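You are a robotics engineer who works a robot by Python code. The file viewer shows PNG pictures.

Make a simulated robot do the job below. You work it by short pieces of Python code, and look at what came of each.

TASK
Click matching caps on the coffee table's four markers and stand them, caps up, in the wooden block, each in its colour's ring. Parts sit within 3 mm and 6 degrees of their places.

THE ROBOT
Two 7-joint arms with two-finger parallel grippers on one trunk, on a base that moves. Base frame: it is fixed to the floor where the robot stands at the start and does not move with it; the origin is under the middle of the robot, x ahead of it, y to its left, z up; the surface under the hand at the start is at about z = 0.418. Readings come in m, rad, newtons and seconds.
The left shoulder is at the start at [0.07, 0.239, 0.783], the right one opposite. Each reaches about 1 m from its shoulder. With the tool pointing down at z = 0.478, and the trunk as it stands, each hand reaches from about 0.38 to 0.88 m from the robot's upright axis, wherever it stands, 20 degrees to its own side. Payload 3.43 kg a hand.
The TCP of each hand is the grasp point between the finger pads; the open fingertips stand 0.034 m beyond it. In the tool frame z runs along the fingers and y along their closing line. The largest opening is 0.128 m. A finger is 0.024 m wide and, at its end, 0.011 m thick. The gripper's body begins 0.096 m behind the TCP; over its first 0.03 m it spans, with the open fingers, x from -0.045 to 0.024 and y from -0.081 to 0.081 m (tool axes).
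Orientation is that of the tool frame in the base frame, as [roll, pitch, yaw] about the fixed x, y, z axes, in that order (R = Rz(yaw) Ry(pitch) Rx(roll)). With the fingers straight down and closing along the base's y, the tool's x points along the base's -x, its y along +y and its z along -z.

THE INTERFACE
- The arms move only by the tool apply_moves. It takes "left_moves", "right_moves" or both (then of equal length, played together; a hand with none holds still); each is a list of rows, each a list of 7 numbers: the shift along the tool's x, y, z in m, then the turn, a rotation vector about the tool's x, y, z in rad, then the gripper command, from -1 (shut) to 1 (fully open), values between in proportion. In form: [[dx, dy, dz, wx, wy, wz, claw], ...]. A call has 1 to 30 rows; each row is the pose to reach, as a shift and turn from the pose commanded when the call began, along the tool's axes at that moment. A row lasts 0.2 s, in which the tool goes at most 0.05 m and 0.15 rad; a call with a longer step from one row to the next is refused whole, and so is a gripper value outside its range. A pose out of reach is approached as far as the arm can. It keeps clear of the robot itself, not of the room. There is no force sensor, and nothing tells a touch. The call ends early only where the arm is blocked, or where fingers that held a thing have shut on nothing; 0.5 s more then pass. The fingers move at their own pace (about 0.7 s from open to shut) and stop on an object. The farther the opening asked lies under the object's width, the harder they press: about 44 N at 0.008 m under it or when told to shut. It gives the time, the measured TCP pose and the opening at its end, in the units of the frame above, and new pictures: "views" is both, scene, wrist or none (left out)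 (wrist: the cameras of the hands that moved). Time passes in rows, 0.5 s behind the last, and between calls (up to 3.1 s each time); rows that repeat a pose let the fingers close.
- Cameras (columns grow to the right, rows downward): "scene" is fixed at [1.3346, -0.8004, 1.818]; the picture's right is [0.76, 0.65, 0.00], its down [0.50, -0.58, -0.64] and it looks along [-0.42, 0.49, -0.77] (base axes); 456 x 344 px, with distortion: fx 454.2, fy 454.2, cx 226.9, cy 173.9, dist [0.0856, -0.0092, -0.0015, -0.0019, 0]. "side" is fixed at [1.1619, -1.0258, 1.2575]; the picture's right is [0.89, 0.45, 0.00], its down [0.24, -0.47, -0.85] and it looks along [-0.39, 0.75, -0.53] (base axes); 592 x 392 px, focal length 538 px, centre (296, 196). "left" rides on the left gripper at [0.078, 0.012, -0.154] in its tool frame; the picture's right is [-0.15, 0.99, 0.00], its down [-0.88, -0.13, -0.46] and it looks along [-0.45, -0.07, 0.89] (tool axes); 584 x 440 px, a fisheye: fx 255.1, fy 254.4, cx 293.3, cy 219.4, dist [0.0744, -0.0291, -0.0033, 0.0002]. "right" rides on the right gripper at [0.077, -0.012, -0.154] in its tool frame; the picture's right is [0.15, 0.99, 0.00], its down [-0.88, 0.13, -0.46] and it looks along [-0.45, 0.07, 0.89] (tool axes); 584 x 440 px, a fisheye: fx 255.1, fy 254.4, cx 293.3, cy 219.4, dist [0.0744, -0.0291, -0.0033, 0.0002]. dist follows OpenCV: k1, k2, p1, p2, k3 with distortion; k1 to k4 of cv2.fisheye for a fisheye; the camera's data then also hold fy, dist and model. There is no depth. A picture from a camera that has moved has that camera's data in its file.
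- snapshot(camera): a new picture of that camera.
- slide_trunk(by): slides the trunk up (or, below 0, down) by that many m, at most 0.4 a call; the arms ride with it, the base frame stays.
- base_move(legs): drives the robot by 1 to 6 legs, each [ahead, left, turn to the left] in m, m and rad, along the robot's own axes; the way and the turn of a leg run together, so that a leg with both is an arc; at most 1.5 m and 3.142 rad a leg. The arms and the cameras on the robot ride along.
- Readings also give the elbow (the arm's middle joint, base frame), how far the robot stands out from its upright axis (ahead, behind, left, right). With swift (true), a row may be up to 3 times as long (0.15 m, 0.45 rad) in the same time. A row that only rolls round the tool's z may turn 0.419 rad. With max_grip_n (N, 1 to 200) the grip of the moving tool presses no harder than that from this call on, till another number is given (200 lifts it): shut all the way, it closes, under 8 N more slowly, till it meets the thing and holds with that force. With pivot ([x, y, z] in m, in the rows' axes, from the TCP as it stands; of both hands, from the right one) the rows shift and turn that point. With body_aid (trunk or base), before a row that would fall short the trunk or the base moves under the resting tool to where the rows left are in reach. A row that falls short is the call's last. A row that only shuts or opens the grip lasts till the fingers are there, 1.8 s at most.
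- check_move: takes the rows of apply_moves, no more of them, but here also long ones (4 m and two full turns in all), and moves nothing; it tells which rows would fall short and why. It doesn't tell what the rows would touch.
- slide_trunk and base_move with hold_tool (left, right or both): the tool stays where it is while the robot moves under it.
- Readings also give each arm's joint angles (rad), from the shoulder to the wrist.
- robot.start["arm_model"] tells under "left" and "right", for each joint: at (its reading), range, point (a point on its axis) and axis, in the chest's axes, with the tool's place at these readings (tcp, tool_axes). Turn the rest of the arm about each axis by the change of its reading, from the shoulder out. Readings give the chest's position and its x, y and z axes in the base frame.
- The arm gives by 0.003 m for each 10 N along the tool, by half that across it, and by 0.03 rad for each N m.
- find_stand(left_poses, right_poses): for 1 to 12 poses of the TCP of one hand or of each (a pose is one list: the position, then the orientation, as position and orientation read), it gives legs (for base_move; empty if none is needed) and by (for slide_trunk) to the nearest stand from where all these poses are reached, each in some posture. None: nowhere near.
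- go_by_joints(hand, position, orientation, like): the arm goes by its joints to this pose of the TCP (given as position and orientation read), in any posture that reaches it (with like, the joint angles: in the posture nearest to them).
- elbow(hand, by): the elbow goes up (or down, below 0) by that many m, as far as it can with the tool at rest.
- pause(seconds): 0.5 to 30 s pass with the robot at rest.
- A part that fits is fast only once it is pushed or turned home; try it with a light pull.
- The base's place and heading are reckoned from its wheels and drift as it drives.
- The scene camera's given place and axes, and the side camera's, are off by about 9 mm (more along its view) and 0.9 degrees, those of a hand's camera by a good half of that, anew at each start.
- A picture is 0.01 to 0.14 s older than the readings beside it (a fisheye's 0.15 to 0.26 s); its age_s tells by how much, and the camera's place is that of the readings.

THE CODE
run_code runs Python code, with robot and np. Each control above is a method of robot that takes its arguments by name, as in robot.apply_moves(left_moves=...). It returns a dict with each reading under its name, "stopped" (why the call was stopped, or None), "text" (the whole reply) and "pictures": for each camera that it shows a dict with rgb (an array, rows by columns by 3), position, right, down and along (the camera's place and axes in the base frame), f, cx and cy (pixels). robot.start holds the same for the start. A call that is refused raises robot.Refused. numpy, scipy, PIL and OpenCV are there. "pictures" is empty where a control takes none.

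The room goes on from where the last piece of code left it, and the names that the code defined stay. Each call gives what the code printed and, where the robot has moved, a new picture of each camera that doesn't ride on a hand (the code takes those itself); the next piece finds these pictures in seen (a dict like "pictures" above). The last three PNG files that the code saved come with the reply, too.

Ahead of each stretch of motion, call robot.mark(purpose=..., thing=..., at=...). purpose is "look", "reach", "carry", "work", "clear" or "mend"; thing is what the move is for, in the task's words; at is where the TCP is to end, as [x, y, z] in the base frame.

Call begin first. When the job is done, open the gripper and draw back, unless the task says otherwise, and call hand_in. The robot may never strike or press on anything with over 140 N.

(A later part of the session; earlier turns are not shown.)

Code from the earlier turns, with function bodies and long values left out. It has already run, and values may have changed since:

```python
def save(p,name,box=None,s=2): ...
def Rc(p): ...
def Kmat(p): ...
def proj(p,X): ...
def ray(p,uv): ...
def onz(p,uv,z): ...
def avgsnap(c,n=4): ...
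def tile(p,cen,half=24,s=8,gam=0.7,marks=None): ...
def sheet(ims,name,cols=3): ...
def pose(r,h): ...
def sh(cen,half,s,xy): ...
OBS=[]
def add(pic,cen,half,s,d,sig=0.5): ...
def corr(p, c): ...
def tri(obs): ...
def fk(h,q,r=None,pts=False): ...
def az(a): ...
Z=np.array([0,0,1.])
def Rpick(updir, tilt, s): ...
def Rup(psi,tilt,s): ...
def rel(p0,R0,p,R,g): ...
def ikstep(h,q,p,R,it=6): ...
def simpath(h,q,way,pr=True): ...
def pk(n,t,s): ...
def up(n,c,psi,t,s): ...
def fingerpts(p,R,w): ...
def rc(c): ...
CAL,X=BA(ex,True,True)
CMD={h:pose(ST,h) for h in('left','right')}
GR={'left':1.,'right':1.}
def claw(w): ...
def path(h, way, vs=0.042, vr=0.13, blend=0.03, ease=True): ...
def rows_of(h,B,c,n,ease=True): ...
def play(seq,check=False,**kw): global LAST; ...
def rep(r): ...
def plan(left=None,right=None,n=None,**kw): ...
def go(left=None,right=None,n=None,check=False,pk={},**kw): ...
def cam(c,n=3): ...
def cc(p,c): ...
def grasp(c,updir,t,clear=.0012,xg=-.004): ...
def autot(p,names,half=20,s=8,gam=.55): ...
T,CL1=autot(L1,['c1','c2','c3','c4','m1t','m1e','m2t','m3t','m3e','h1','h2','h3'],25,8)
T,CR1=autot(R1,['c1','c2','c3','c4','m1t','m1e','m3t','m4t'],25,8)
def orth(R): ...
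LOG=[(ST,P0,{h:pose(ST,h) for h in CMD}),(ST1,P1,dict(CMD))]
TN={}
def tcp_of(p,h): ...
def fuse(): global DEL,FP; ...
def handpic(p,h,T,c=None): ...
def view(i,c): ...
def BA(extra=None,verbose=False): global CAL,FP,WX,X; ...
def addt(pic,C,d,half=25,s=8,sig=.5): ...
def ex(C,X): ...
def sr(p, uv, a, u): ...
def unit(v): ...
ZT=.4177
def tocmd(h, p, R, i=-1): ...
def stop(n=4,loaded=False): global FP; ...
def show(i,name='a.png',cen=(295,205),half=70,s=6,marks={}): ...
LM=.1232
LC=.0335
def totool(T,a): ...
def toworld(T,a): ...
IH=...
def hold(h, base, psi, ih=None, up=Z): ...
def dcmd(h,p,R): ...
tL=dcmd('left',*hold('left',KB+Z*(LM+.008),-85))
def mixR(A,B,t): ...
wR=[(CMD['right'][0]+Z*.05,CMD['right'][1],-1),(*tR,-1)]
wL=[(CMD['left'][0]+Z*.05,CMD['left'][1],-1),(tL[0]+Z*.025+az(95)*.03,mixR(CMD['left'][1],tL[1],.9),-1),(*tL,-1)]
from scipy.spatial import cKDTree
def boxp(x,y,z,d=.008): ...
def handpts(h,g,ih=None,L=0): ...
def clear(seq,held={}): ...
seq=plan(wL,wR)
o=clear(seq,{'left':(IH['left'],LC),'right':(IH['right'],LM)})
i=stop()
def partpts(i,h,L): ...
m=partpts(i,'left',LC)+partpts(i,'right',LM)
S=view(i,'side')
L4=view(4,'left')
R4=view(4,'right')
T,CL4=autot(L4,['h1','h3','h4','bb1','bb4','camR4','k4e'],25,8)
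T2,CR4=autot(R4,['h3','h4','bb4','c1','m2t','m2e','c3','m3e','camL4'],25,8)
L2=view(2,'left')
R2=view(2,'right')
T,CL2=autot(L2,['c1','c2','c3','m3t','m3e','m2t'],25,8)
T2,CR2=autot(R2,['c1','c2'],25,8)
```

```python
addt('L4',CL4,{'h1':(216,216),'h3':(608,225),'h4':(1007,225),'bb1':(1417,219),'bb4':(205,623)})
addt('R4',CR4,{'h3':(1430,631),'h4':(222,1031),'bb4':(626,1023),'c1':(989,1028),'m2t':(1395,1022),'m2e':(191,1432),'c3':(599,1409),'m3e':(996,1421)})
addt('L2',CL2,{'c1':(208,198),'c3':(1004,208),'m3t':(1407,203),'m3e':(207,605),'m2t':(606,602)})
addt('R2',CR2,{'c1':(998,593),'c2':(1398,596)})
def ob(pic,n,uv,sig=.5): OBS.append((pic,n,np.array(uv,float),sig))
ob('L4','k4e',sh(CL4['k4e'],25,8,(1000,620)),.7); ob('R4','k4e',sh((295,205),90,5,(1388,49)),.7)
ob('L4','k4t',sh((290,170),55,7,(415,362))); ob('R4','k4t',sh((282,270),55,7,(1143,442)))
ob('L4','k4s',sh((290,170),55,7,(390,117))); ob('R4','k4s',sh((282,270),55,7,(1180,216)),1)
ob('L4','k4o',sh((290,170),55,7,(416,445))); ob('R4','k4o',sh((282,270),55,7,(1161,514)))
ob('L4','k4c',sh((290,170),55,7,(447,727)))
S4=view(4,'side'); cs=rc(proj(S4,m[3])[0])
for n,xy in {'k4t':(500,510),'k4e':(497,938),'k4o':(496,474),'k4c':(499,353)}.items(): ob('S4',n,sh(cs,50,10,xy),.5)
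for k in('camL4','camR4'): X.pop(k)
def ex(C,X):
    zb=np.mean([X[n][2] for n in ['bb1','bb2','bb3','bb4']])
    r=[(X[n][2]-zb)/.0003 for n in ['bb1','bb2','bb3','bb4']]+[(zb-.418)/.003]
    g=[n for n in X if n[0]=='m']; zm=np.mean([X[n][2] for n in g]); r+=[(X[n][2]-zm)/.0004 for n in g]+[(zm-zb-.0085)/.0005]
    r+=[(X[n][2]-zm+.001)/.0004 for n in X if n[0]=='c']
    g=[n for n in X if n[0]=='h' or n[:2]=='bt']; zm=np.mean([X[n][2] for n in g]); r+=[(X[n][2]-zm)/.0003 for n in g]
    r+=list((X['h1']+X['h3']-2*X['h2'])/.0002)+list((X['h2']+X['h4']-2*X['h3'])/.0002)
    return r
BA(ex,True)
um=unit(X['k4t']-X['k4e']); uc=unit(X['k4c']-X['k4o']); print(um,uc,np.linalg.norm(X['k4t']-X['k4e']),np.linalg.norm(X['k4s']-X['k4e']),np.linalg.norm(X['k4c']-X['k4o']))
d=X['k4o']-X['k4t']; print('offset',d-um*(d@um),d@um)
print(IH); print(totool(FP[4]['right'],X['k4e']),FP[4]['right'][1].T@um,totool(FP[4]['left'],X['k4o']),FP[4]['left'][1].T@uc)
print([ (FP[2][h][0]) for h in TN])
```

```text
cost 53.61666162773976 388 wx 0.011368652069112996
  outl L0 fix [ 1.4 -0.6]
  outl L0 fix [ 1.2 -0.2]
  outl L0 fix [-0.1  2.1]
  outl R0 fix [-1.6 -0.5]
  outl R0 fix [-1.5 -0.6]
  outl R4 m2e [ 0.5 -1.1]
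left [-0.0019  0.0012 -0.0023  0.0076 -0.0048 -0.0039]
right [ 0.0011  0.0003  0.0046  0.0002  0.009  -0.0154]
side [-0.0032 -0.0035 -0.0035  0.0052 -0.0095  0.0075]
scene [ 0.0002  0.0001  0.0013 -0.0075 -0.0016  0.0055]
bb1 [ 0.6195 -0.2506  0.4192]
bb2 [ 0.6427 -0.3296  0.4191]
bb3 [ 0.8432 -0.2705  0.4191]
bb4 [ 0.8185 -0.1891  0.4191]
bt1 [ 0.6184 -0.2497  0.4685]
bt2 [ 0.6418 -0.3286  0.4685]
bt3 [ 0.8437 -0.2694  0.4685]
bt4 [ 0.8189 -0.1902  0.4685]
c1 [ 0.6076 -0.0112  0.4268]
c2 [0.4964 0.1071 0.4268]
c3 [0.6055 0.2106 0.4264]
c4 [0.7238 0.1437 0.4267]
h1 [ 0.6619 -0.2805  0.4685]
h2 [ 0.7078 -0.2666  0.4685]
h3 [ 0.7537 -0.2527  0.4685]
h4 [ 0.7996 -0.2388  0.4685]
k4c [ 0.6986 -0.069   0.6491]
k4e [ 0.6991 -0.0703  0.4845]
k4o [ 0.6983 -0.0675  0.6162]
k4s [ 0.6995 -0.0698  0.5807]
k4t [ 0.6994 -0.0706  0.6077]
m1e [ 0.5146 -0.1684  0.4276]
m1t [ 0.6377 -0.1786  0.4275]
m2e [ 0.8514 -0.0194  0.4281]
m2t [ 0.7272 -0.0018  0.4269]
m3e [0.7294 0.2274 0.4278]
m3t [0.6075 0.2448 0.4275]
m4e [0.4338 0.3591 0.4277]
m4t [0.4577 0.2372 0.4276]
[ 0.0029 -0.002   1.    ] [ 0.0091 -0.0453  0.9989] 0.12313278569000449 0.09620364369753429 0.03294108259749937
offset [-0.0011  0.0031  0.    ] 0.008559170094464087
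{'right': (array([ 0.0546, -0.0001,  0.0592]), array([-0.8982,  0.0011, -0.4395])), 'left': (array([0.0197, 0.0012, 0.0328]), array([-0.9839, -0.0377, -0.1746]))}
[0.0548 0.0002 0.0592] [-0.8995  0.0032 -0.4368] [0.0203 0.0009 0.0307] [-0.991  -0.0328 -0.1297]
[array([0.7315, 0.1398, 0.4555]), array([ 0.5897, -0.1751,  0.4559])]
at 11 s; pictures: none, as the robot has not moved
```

```python
ZT=.4191
p,R=CMD['left']; off=np.array([.0010,-.0029,0]); gap0=X['k4o'][2]-X['k4s'][2]; print(gap0)
robot.mark(purpose='work',thing='black cap onto the black marker',at=list(p+off-Z*gap0))
play({'left':[(p+off*f-Z*d,R,-1.) for f,d in[(.8,.003),(1,.010),(1,.018),(1,.024),(1,gap0-.007)]]})
i=stop(loaded=True)
def capview(i,name='a.png'):
    S=view(i,'side')
    sheet([tile(LOG[i][1]['left'],(292,180),45,7,.55),tile(LOG[i][1]['right'],(284,255),45,7,.55),tile(S,proj(S,FP[i]['left'][0]+FP[i]['left'][1]@np.array([.02,0,.03]))[0],30,10,.7)],name,3)
capview(i)
```

```text
0.03549887653060646
t 12.4 stopped None base [-0.0008, -0.0012, -0.002] chest [0.0033, 0.0001, 0.783]
  left [ 0.6975 -0.0438  0.6119] err mm [-0.2  2.6 -0.9] mrad [ 2. -1.  4.] w 0.0172 q [ 1.    0.43 -0.92  1.45  2.04 -0.84 -0.98] elb [0.42 0.39 0.58]
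  right [ 0.6743 -0.0858  0.5595] err mm [-0.5  0.6 -0.4] mrad [ 2. -1. -1.] w 0.0144 q [ 1.25  0.79 -1.51  2.11  0.33 -0.83  1.16] elb [ 0.38 -0.52  0.68]
stop 5 {'left': array([0.4, 2.2, 0.4, 2. , 0. , 4.2]), 'right': array([-0.2, -0.2,  0.1,  2.1, -1.3, -1. ])}
at 12 s; pictures: scene, side, a.png
```

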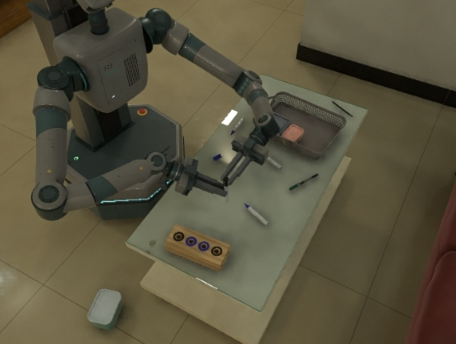

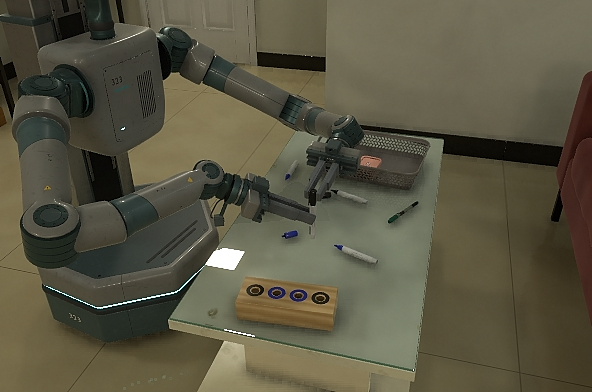

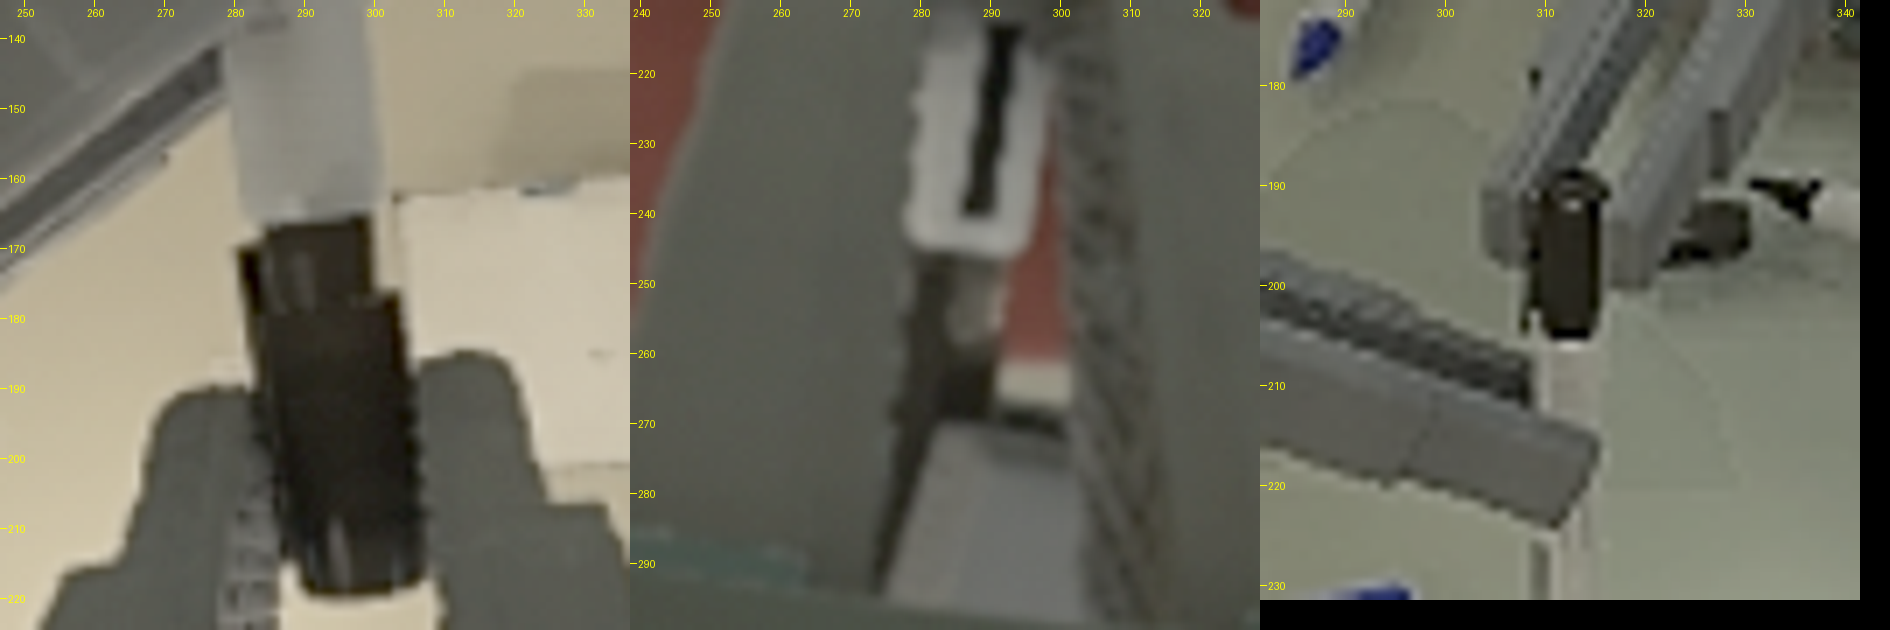

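```python
p,R=CMD['left']; off=np.array([-.0007,.0004,0]); P5=p.copy()
play({'left':[(p+off-Z*d,R,-1.) for d in[.003,.007,.0105,.0135]]})
i=stop(loaded=True); capview(i)
```

```text
t 13.6 stopped None base [-0.0008, -0.0012, -0.002] chest [0.0033, 0.0001, 0.783]
  left [ 0.6966 -0.0427  0.6048] err mm [-0.4  3.3  5.5] mrad [-1. -6.  4.] w 0.0172 q [ 0.98  0.43 -0.91  1.44  2.04 -0.84 -1.01] elb [0.41 0.39 0.57]
  right [ 0.675  -0.0882  0.5576] err mm [ 0.2 -1.8 -2.3] mrad [-7.  8. -2.] w 0.0144 q [ 1.26  0.78 -1.52  2.11  0.34 -0.84  1.15] elb [ 0.38 -0.52  0.68]
stop 6 {'left': array([-0.4,  3. ,  5. , -1.3, -5.9,  4.5]), 'right': array([ 0.6, -0.6, -2.2, -6.1,  6.6, -1.2])}
at 14 s; pictures: scene, side, a.png
```

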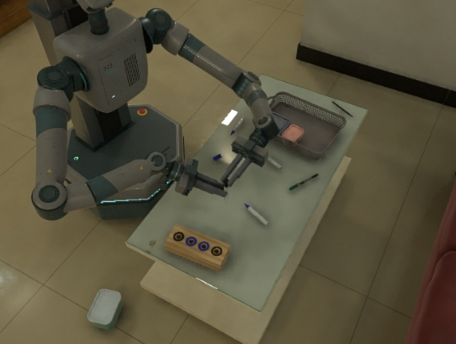

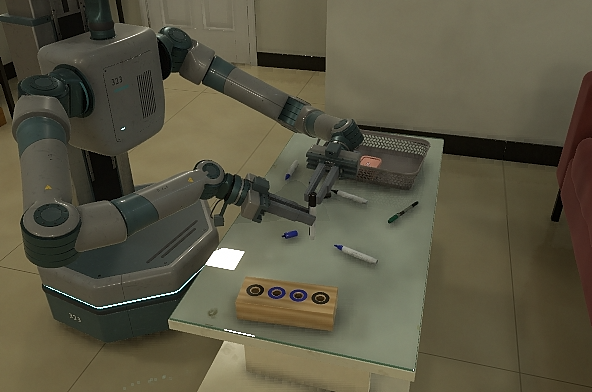

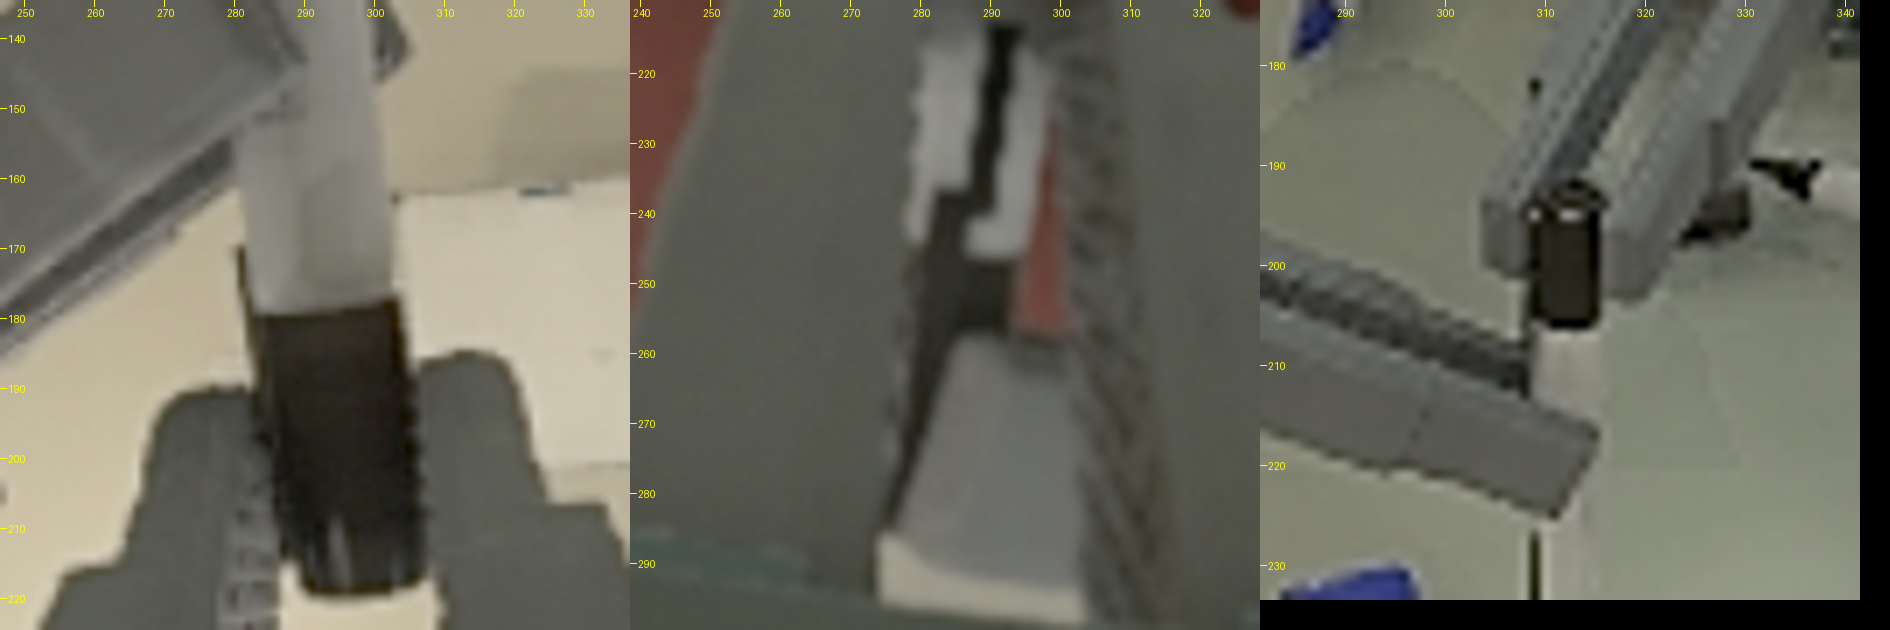

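```python
q={h:cam(h,6) for h in TN}
for h in TN: print(h,(tcp_of(q[h],h)[0]-CMD[h][0])*1e3,(tcp_of(LOG[6][1][h],h)[0]-CMD[h][0])*1e3)
sheet([tile(LOG[5][1]['left'],(293,176),20,14,.55),tile(q['left'],(293,176),20,14,.55),tile(LOG[5][1]['right'],(287,250),20,14,.55),tile(q['right'],(287,250),20,14,.55)],'a.png',2)
```

```text
left [-0.4749  2.6859  4.5064] [-0.4749  2.6859  4.5064]
right [ 1.0518  0.6826 -2.0178] [ 1.0518  0.6826 -2.0178]
at 14 s; pictures: a.png
```

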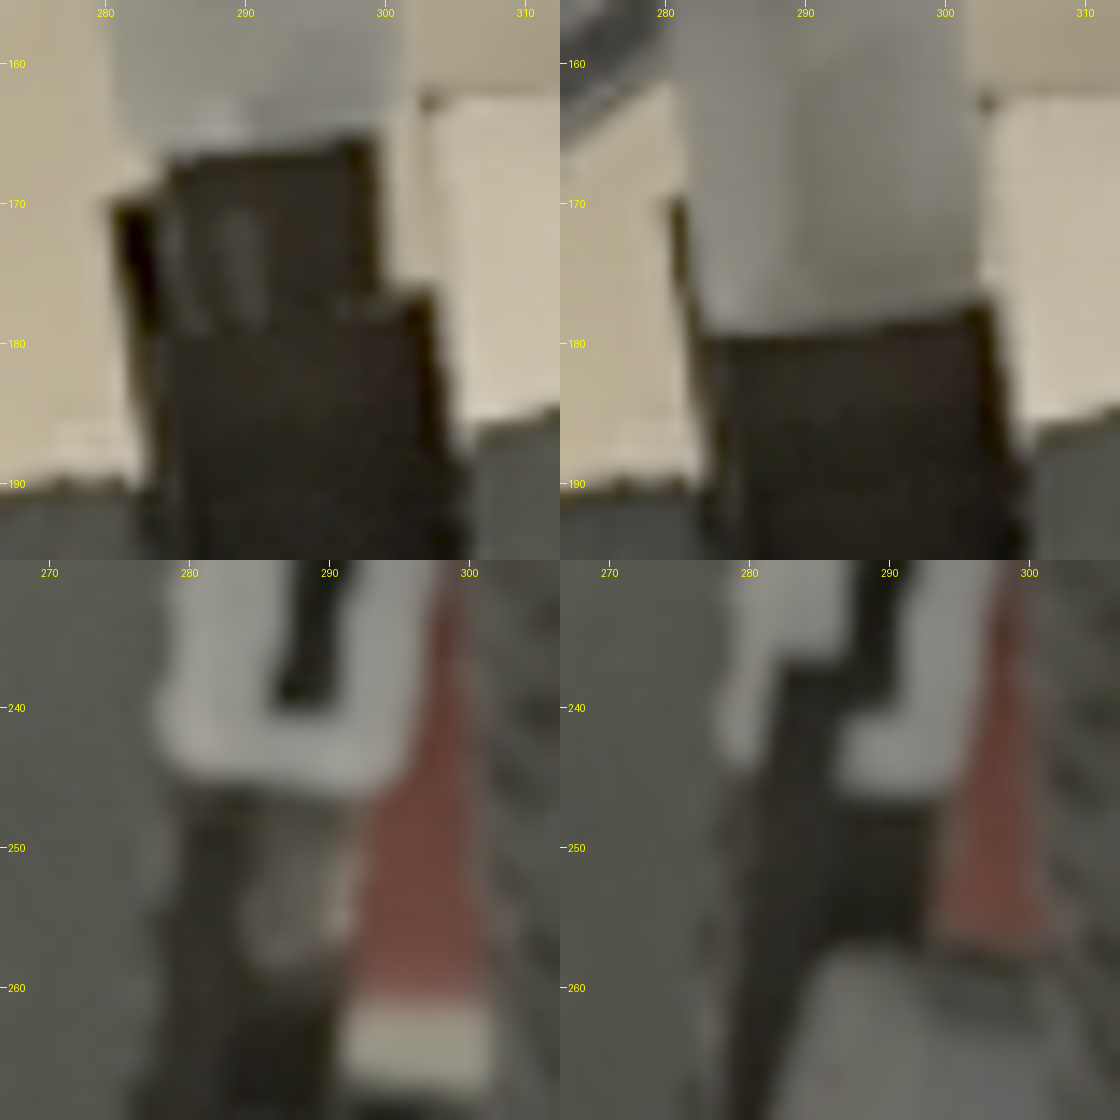

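```python
p,R=CMD['left']
robot.mark(purpose='work',thing='light pull on the black cap',at=list(p+Z*.009))
play({'left':[(p+Z*d,R,-1.) for d in[.005,.009]]})
i=stop(loaded=True); capview(i)
print([ (LOG[i][1][c]['age_s']) for c in TN])
```

```text
t 14.3 stopped None base [-0.0008, -0.0012, -0.002] chest [0.0033, 0.0001, 0.783]
  left [ 0.6956 -0.0434  0.6081] err mm [-1.4  2.6 -0.2] mrad [ 6. -6.  5.] w 0.0172 q [ 0.99  0.43 -0.91  1.45  2.03 -0.84 -0.99] elb [0.42 0.4  0.58]
  right [ 0.6758 -0.0872  0.5615] err mm [ 1.  -0.8  1.6] mrad [ 2. -1.  1.] w 0.0144 q [ 1.26  0.79 -1.51  2.11  0.33 -0.83  1.16] elb [ 0.38 -0.52  0.69]
stop 7 {'left': array([-1.2,  3.4, -0.3,  5.5, -6.6,  5. ]), 'right': array([ 0.4, -0.4,  1.6,  1. , -0.5,  1.2])}
[0.21, 0.18]
at 14 s; pictures: scene, side, a.png
```

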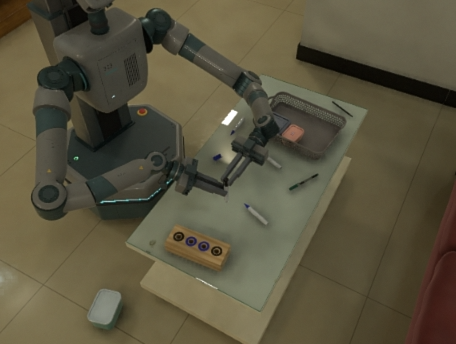

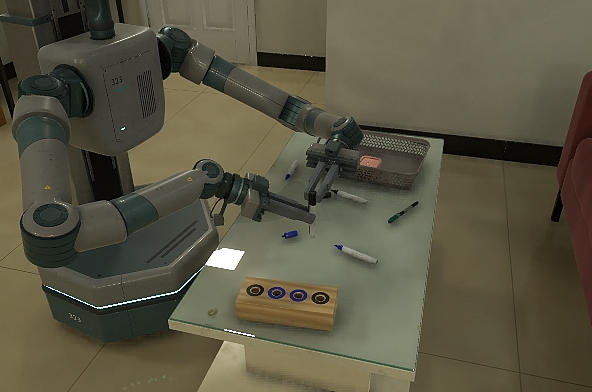

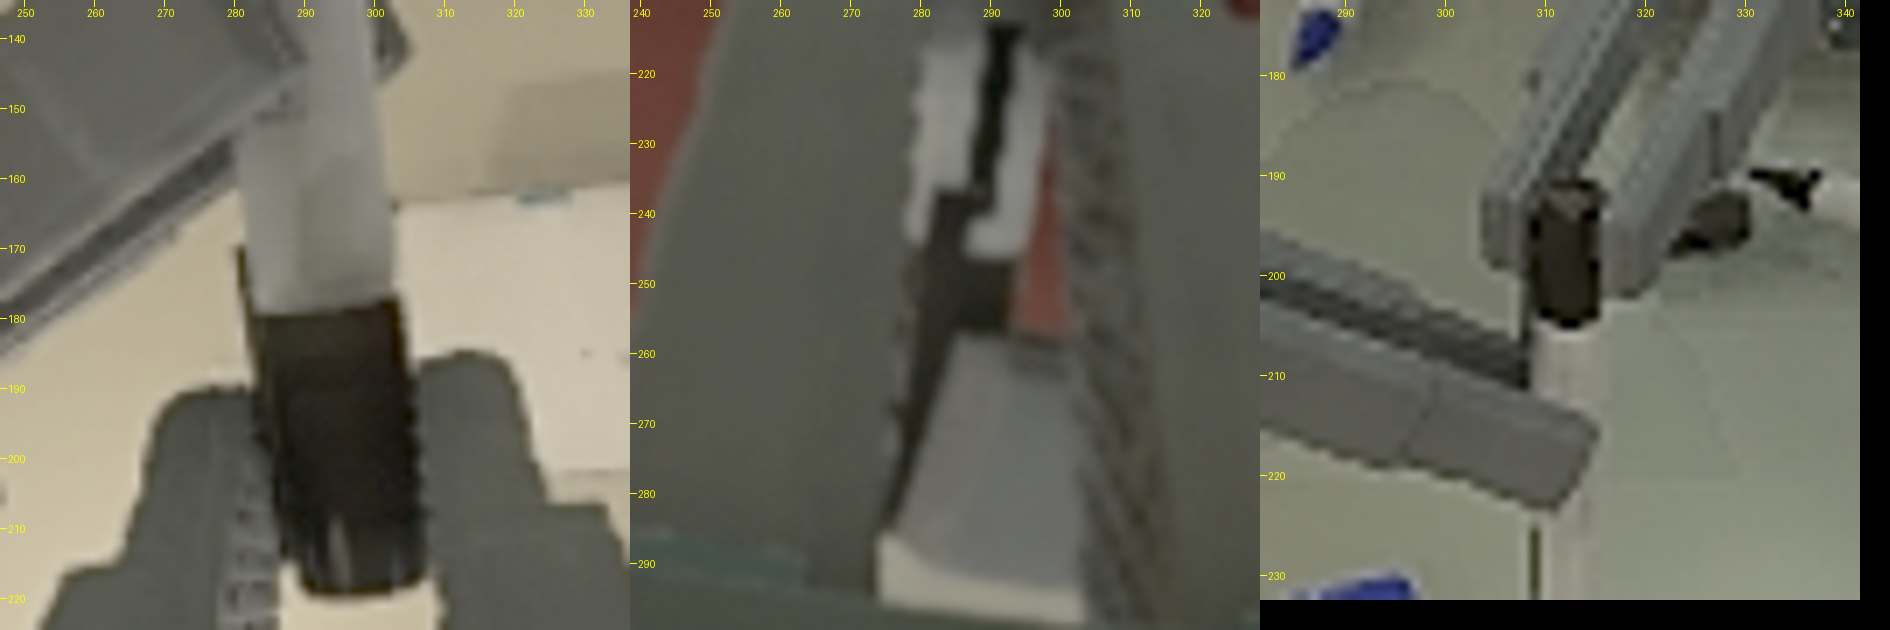

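```python
IH['right']=(totool(FP[4]['right'],X['k4e']),FP[4]['right'][1].T@um)
for p,o,c in [(view(1,'left'),sh(CL1['c2'],25,8,(713,160)),sh(CL1['c2'],25,8,(511,253))),(view(1,'right'),sh(CR1['c2'],25,8,(659,235)),sh(CR1['c2'],25,8,(530,154)))]:
    a,b=onz(p,[o,c],.4265); d=b-a; print((a+b)/2,np.linalg.norm(d),np.degrees(np.arctan2(d[1],d[0])))
def capgrasp(c,ang,side,t=10):
    c=np.array(c)+az(ang)*.004; c[2]=ZT+.0073
    g,R=grasp(c,ang,t,.0008,xg=-.001); return g+side*R[:,1]*.0012,R
gL,RL=capgrasp(X['c2'],-105,1)
tL=dcmd('left',gL+Z*.04,RL); tR=dcmd('right',*hold('right',X['h4']+Z*.006,20))
pL,RL0=CMD['left']; pR,RR0=CMD['right']
GR['left']=claw(.042)
wL=[(pL-RL0[:,2]*.04,RL0,claw(.042)),(tL[0]+Z*.04,tL[1],claw(.042)),(*tL,claw(.042))]
wR=[(tR[0]+Z*.014,tR[1],-1),(*tR,-1)]
seq=plan(wL,wR); seq={'left':[(pL,RL0,claw(.042))]+seq['left'],'right':[(pR,RR0,-1.)]+seq['right']}
o=clear(seq,{'right':(IH['right'],.131)}); r=play(seq,check=True)
if 'every row' in r['text']:
    robot.mark(purpose='carry',thing='capped black marker to its black ring',at=list(tR[0]))
    play(seq); i=stop()
    def circ(c,r,n=12): return [c+az(a)*r for a in np.arange(n)*360/n]
    def insview(i,hn):
        e=toworld(FP[i]['right'],IH['right'][0]); print('tail-hole',(e-X[hn])*1e3,'axis',FP[i]['right'][1]@IH['right'][1])
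        mk=circ(X[hn],.0195)+[X[hn],e]; Rv=view(i,'right'); S=view(i,'side')
        cr=rc(proj(Rv,X[hn])[0]); cs=rc(proj(S,X[hn])[0]); print(cr,cs)
        sheet([tile(Rv,cr,40,10,.7,proj(Rv,mk)),tile(S,cs,20,20,.7,proj(S,mk))],'a.png',2)
    insview(i,'h4')
    Lv=view(i,'left'); sheet([tile(Lv,(295,205),50,8,.55,proj(Lv,[X['c2']+az(-105)*s for s in(-.0165,0,.0165)]))],'b.png',1)
```

```text
[0.4959 0.1065 0.4265] 0.032642937069422805 -104.24806356781234
[0.4966 0.1091 0.4265] 0.03563305466325057 -102.38966643092698
gap / left z / right z (mm)
 [[ 14  23  52  70  87 105 128 149 169 191 197 205 216 229 232 232]
 [114 117 132 147 150 141 132 123 116 109 102  97  92  86  57  41]
 [ 66  66  66  66  67  67  67  67  68  68  68  69  69  67  61  55]]
16 every row is in reach
t 18.4 stopped None base [-0.0008, -0.0012, -0.002] chest [0.0034, -0.0011, 0.7828]
  left [0.493  0.0981 0.4973] err mm [-2.4  1.4  2. ] mrad [ 9. -3.  0.] w 0.0424 q [ 1.5   0.45 -1.64  2.08  1.42 -1.7  -0.2 ] elb [0.47 0.39 0.75]
  right [ 0.7728 -0.2505  0.5517] err mm [ 1.5 -1.   2.1] mrad [3. 2. 1.] w 0.0144 q [ 1.28  0.93 -1.52  1.83  0.4  -0.62  1.12] elb [ 0.34 -0.56  0.71]
stop 8 {'left': array([-2.2,  2. ,  1.4,  8.5, -3.2,  0.4]), 'right': array([ 2.1, -0.4,  1.8,  2.9,  1. ,  1.8])}
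tail-hole [ 0.6992 -0.3518  7.1231] axis [ 0.0011 -0.0011  1.    ]
(304, 116) (320, 298)
at 18 s; pictures: scene, side, a.png, b.png
```

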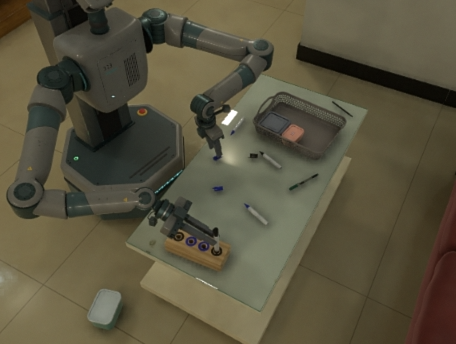

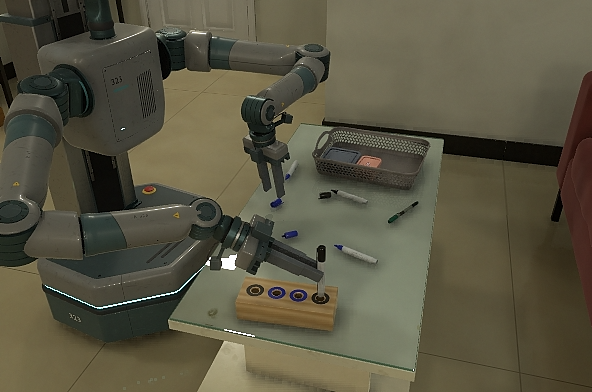

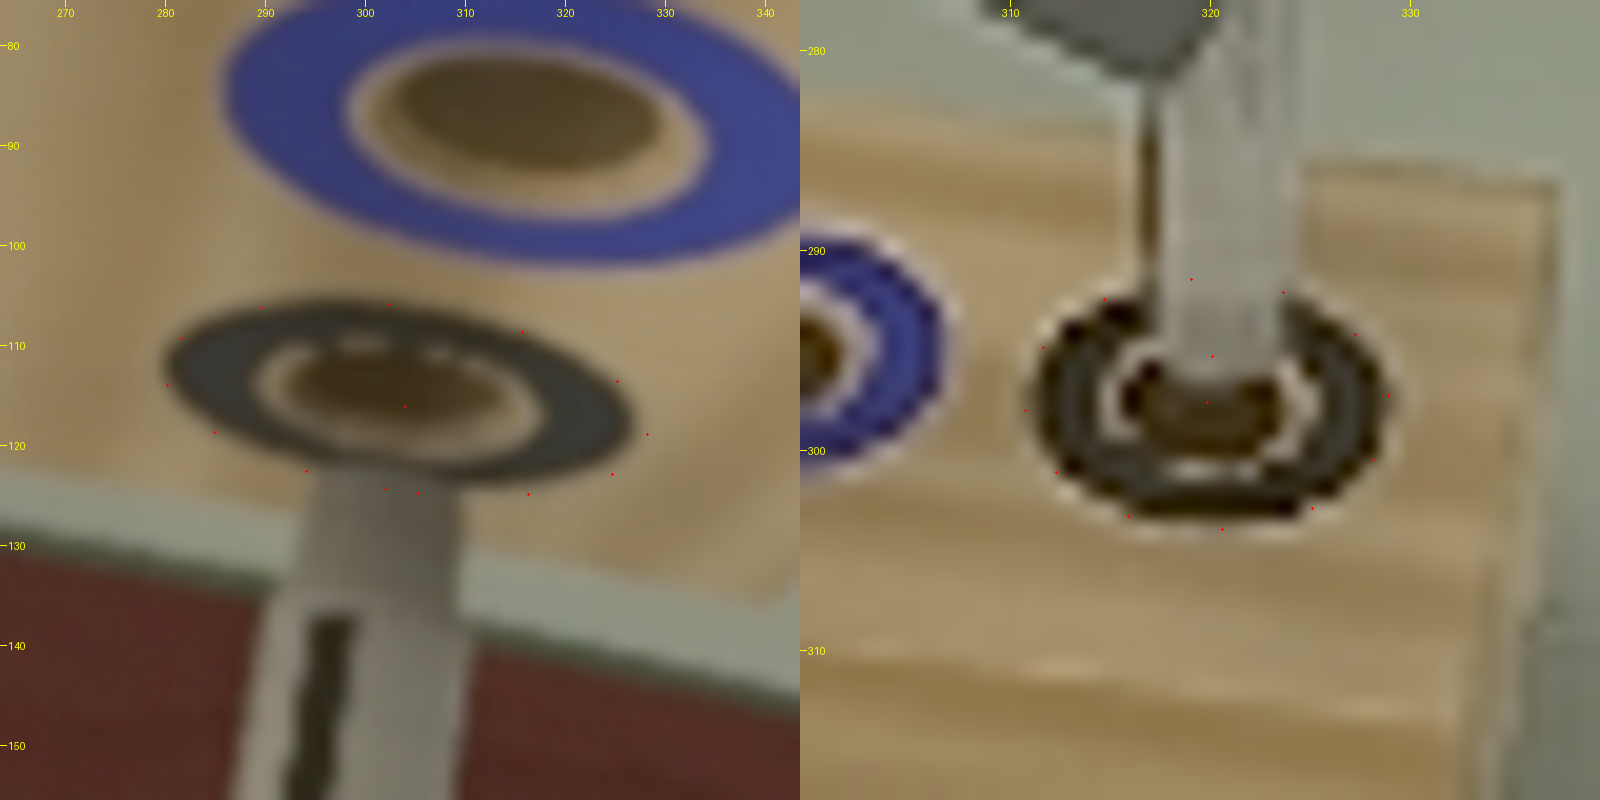

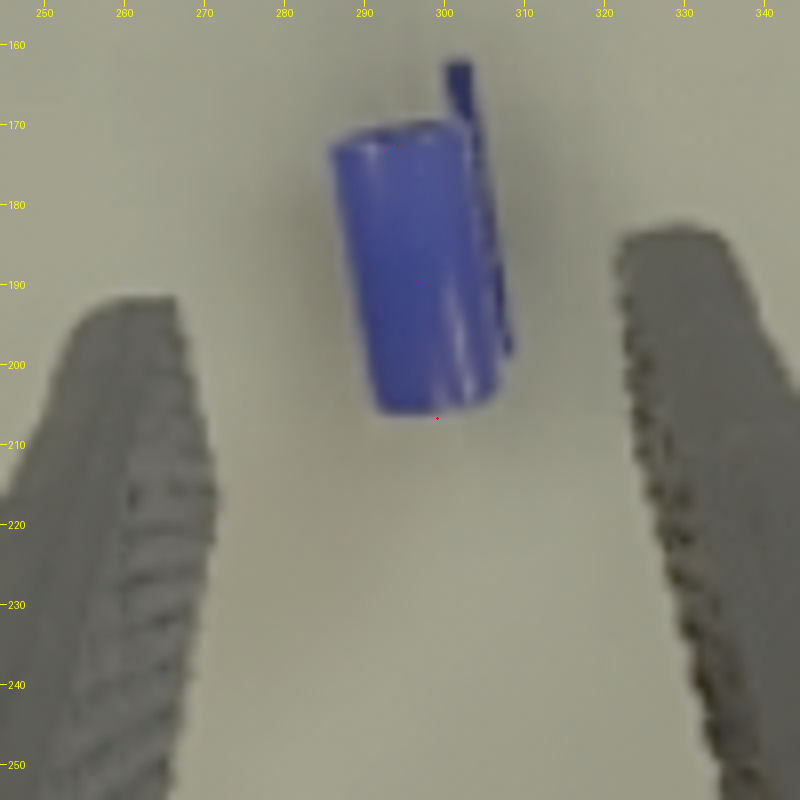

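```python
Lv=view(8,'left'); a,b=onz(Lv,[sh((295,205),50,8,q) for q in[(396,134),(437,406)]],ZT+.0073); ang=np.degrees(np.arctan2(*(b-a)[1::-1])); print((a+b)/2,ang,np.linalg.norm(b-a))
gL,RL=capgrasp((a+b)/2,ang,1); cL=tocmd('left',gL,RL); cL=(np.r_[cL[0][:2],gL[2]-.0006],mixR(cL[1],dcmd('left',gL,RL)[1],.5)); print(gL,cL[0])
p,R=CMD['right']; off=-az(20)*.0008; P8=p+off
seq=plan([(cL[0]+Z*.012,cL[1],claw(.038)),(*cL,claw(.036))],None,n=6,blend=.01)
seq['right']=[(P8-Z*d,R,-1.) for d in[.004,.011,.019,.027,.034,.039]]
robot.mark(purpose='carry',thing='black marker into the block',at=list(P8-Z*.039))
play(seq); i=stop(loaded=True); insview(i,'h4'); show(i,'b.png',half=90,s=5)
```

```text
[0.4968 0.1085 0.4264] -104.64177848185962 0.032962840739426
[0.4959 0.1003 0.4555] [0.4973 0.0982 0.4549]
t 20.1 stopped None base [-0.0008, -0.0012, -0.002] chest [0.0034, -0.0011, 0.7827]
  left [0.4971 0.0994 0.4545] err mm [-0.2  1.2 -0.4] mrad [ 2. -1.  1.] w 0.0364 q [ 1.43  0.45 -1.67  2.05  1.35 -1.65 -0.22] elb [0.46 0.4  0.73]
  right [ 0.7708 -0.25    0.51  ] err mm [ 0.3 -0.2 -0.6] mrad [4. 1. 3.] w 0.0144 q [ 1.18  0.92 -1.48  1.79  0.3  -0.59  1.16] elb [ 0.34 -0.56  0.68]
stop 9 {'left': array([0. , 1.7, 0.1, 2.1, 0.3, 2. ]), 'right': array([ 0.9,  0.2, -0. ,  4.4,  0.1,  2.2])}
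tail-hole [ -0.7402  -0.1537 -33.0488] axis [ 0.0004 -0.0028  1.    ]
(296, 164) (320, 298)
at 20 s; pictures: scene, side, a.png, b.png
```

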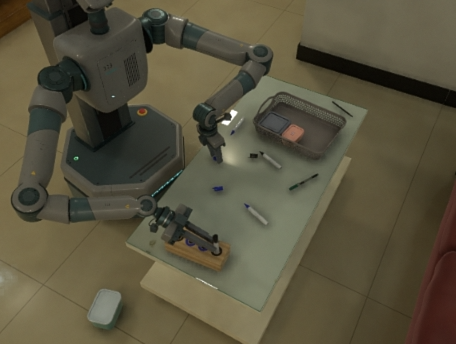

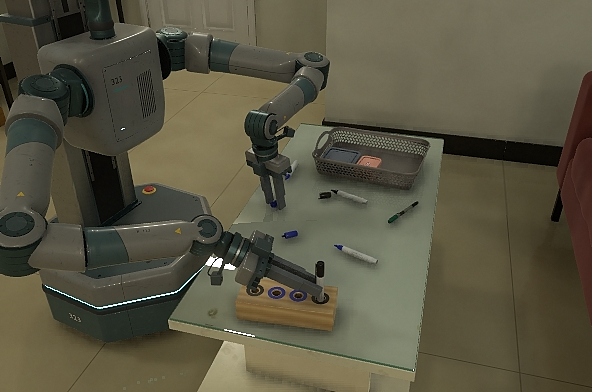

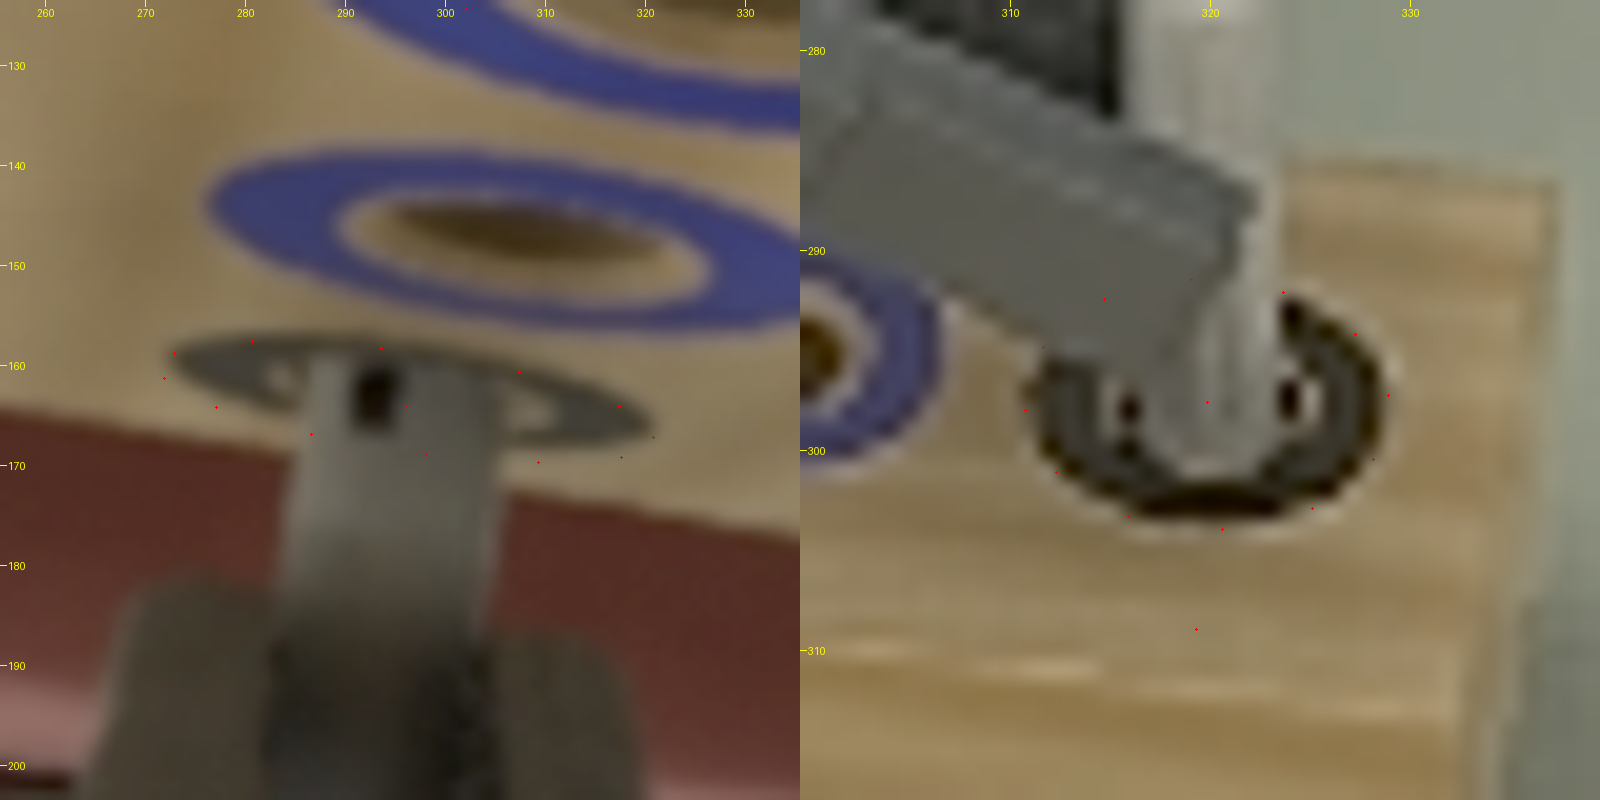

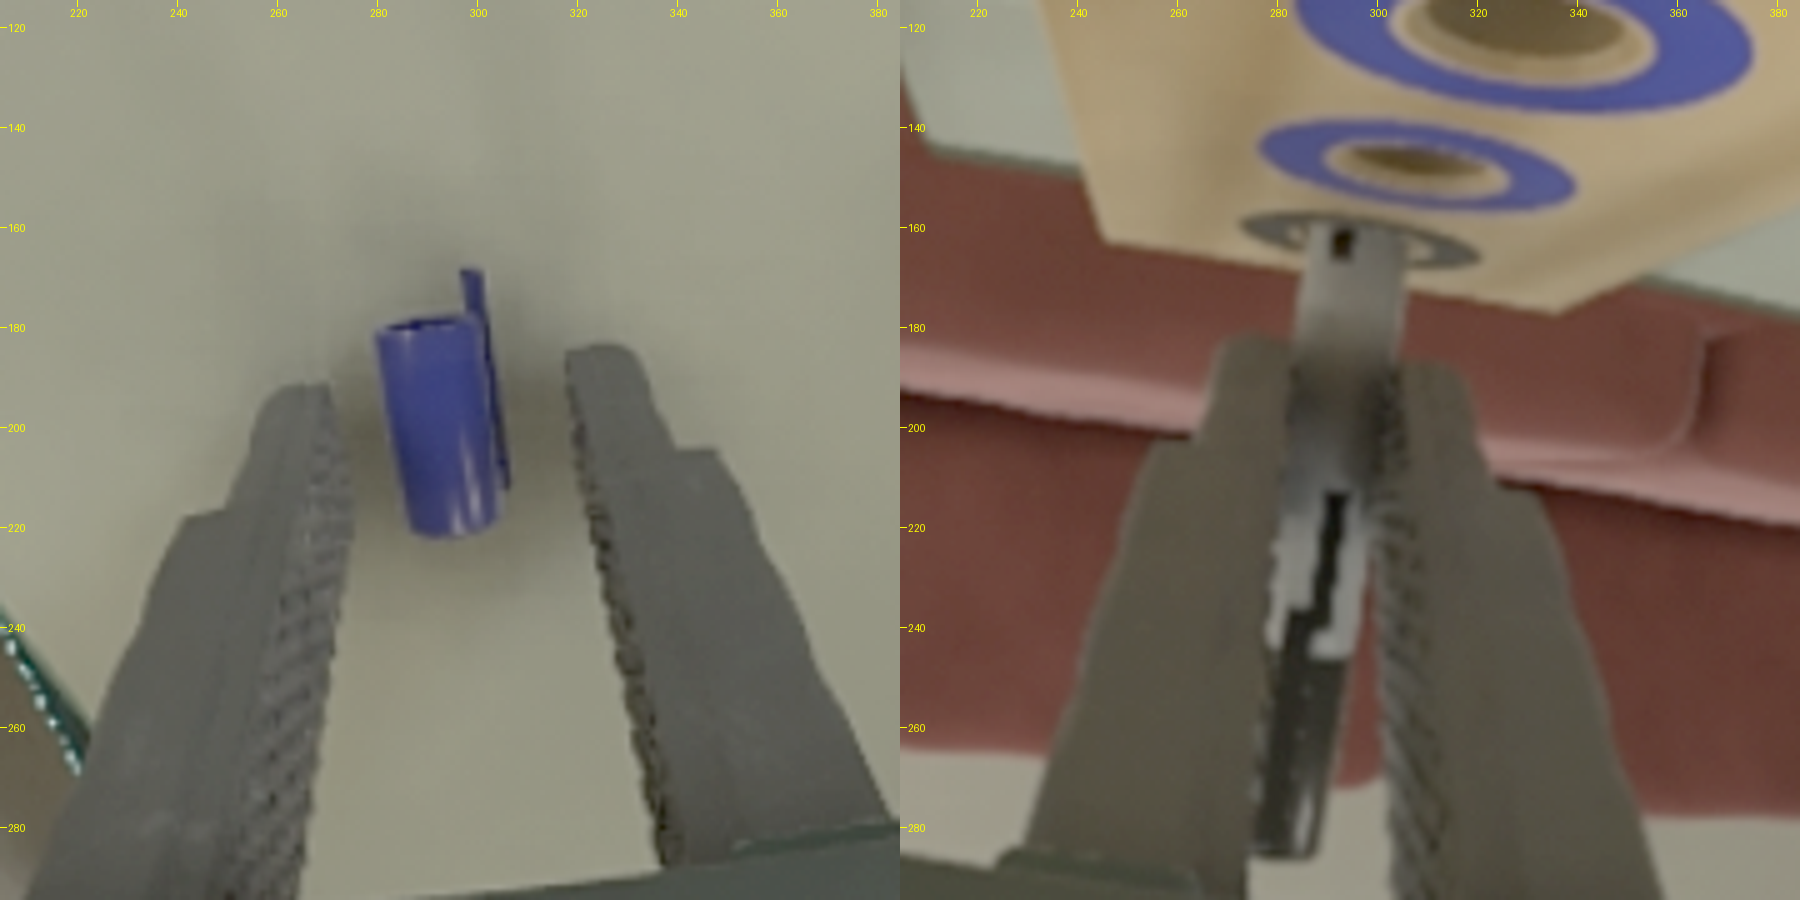

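```python
p,R=CMD['right']; pl,Rl=CMD['left']; pl=pl-Rl[:,1]*.0005
play({'right':[(p-Z*d,R,-1.) for d in[.004,.007,.010]],'left':[(pl,Rl,g) for g in(claw(.024),-1.,-1.)]})
i=stop(loaded=True); insview(i,'h4'); show(i,'b.png',half=90,s=5)
```

```text
t 21.0 stopped None base [-0.0008, -0.0012, -0.002] chest [0.0032, -0.001, 0.7828]
  left [0.4962 0.1013 0.4557] err mm [-0.6  3.   0.8] mrad [ 2. -1.  1.] w 0.0173 q [ 1.43  0.45 -1.67  2.05  1.35 -1.65 -0.22] elb [0.47 0.4  0.72]
  right [ 0.7723 -0.2495  0.502 ] err mm [1.8 0.3 1.4] mrad [ 4. -3.  3.] w 0.0144 q [ 1.16  0.91 -1.47  1.78  0.28 -0.58  1.16] elb [ 0.34 -0.56  0.67]
stop 10 {'left': array([-0.1,  2.8,  0.9,  2.3,  0.4,  1.9]), 'right': array([ 1.1,  0.6,  2.5,  4.9, -3.7,  2.7])}
tail-hole [ -0.2186   0.3695 -40.434 ] axis [-0.0034 -0.0033  1.    ]
(294, 173) (320, 298)
at 21 s; pictures: scene, side, a.png, b.png
```

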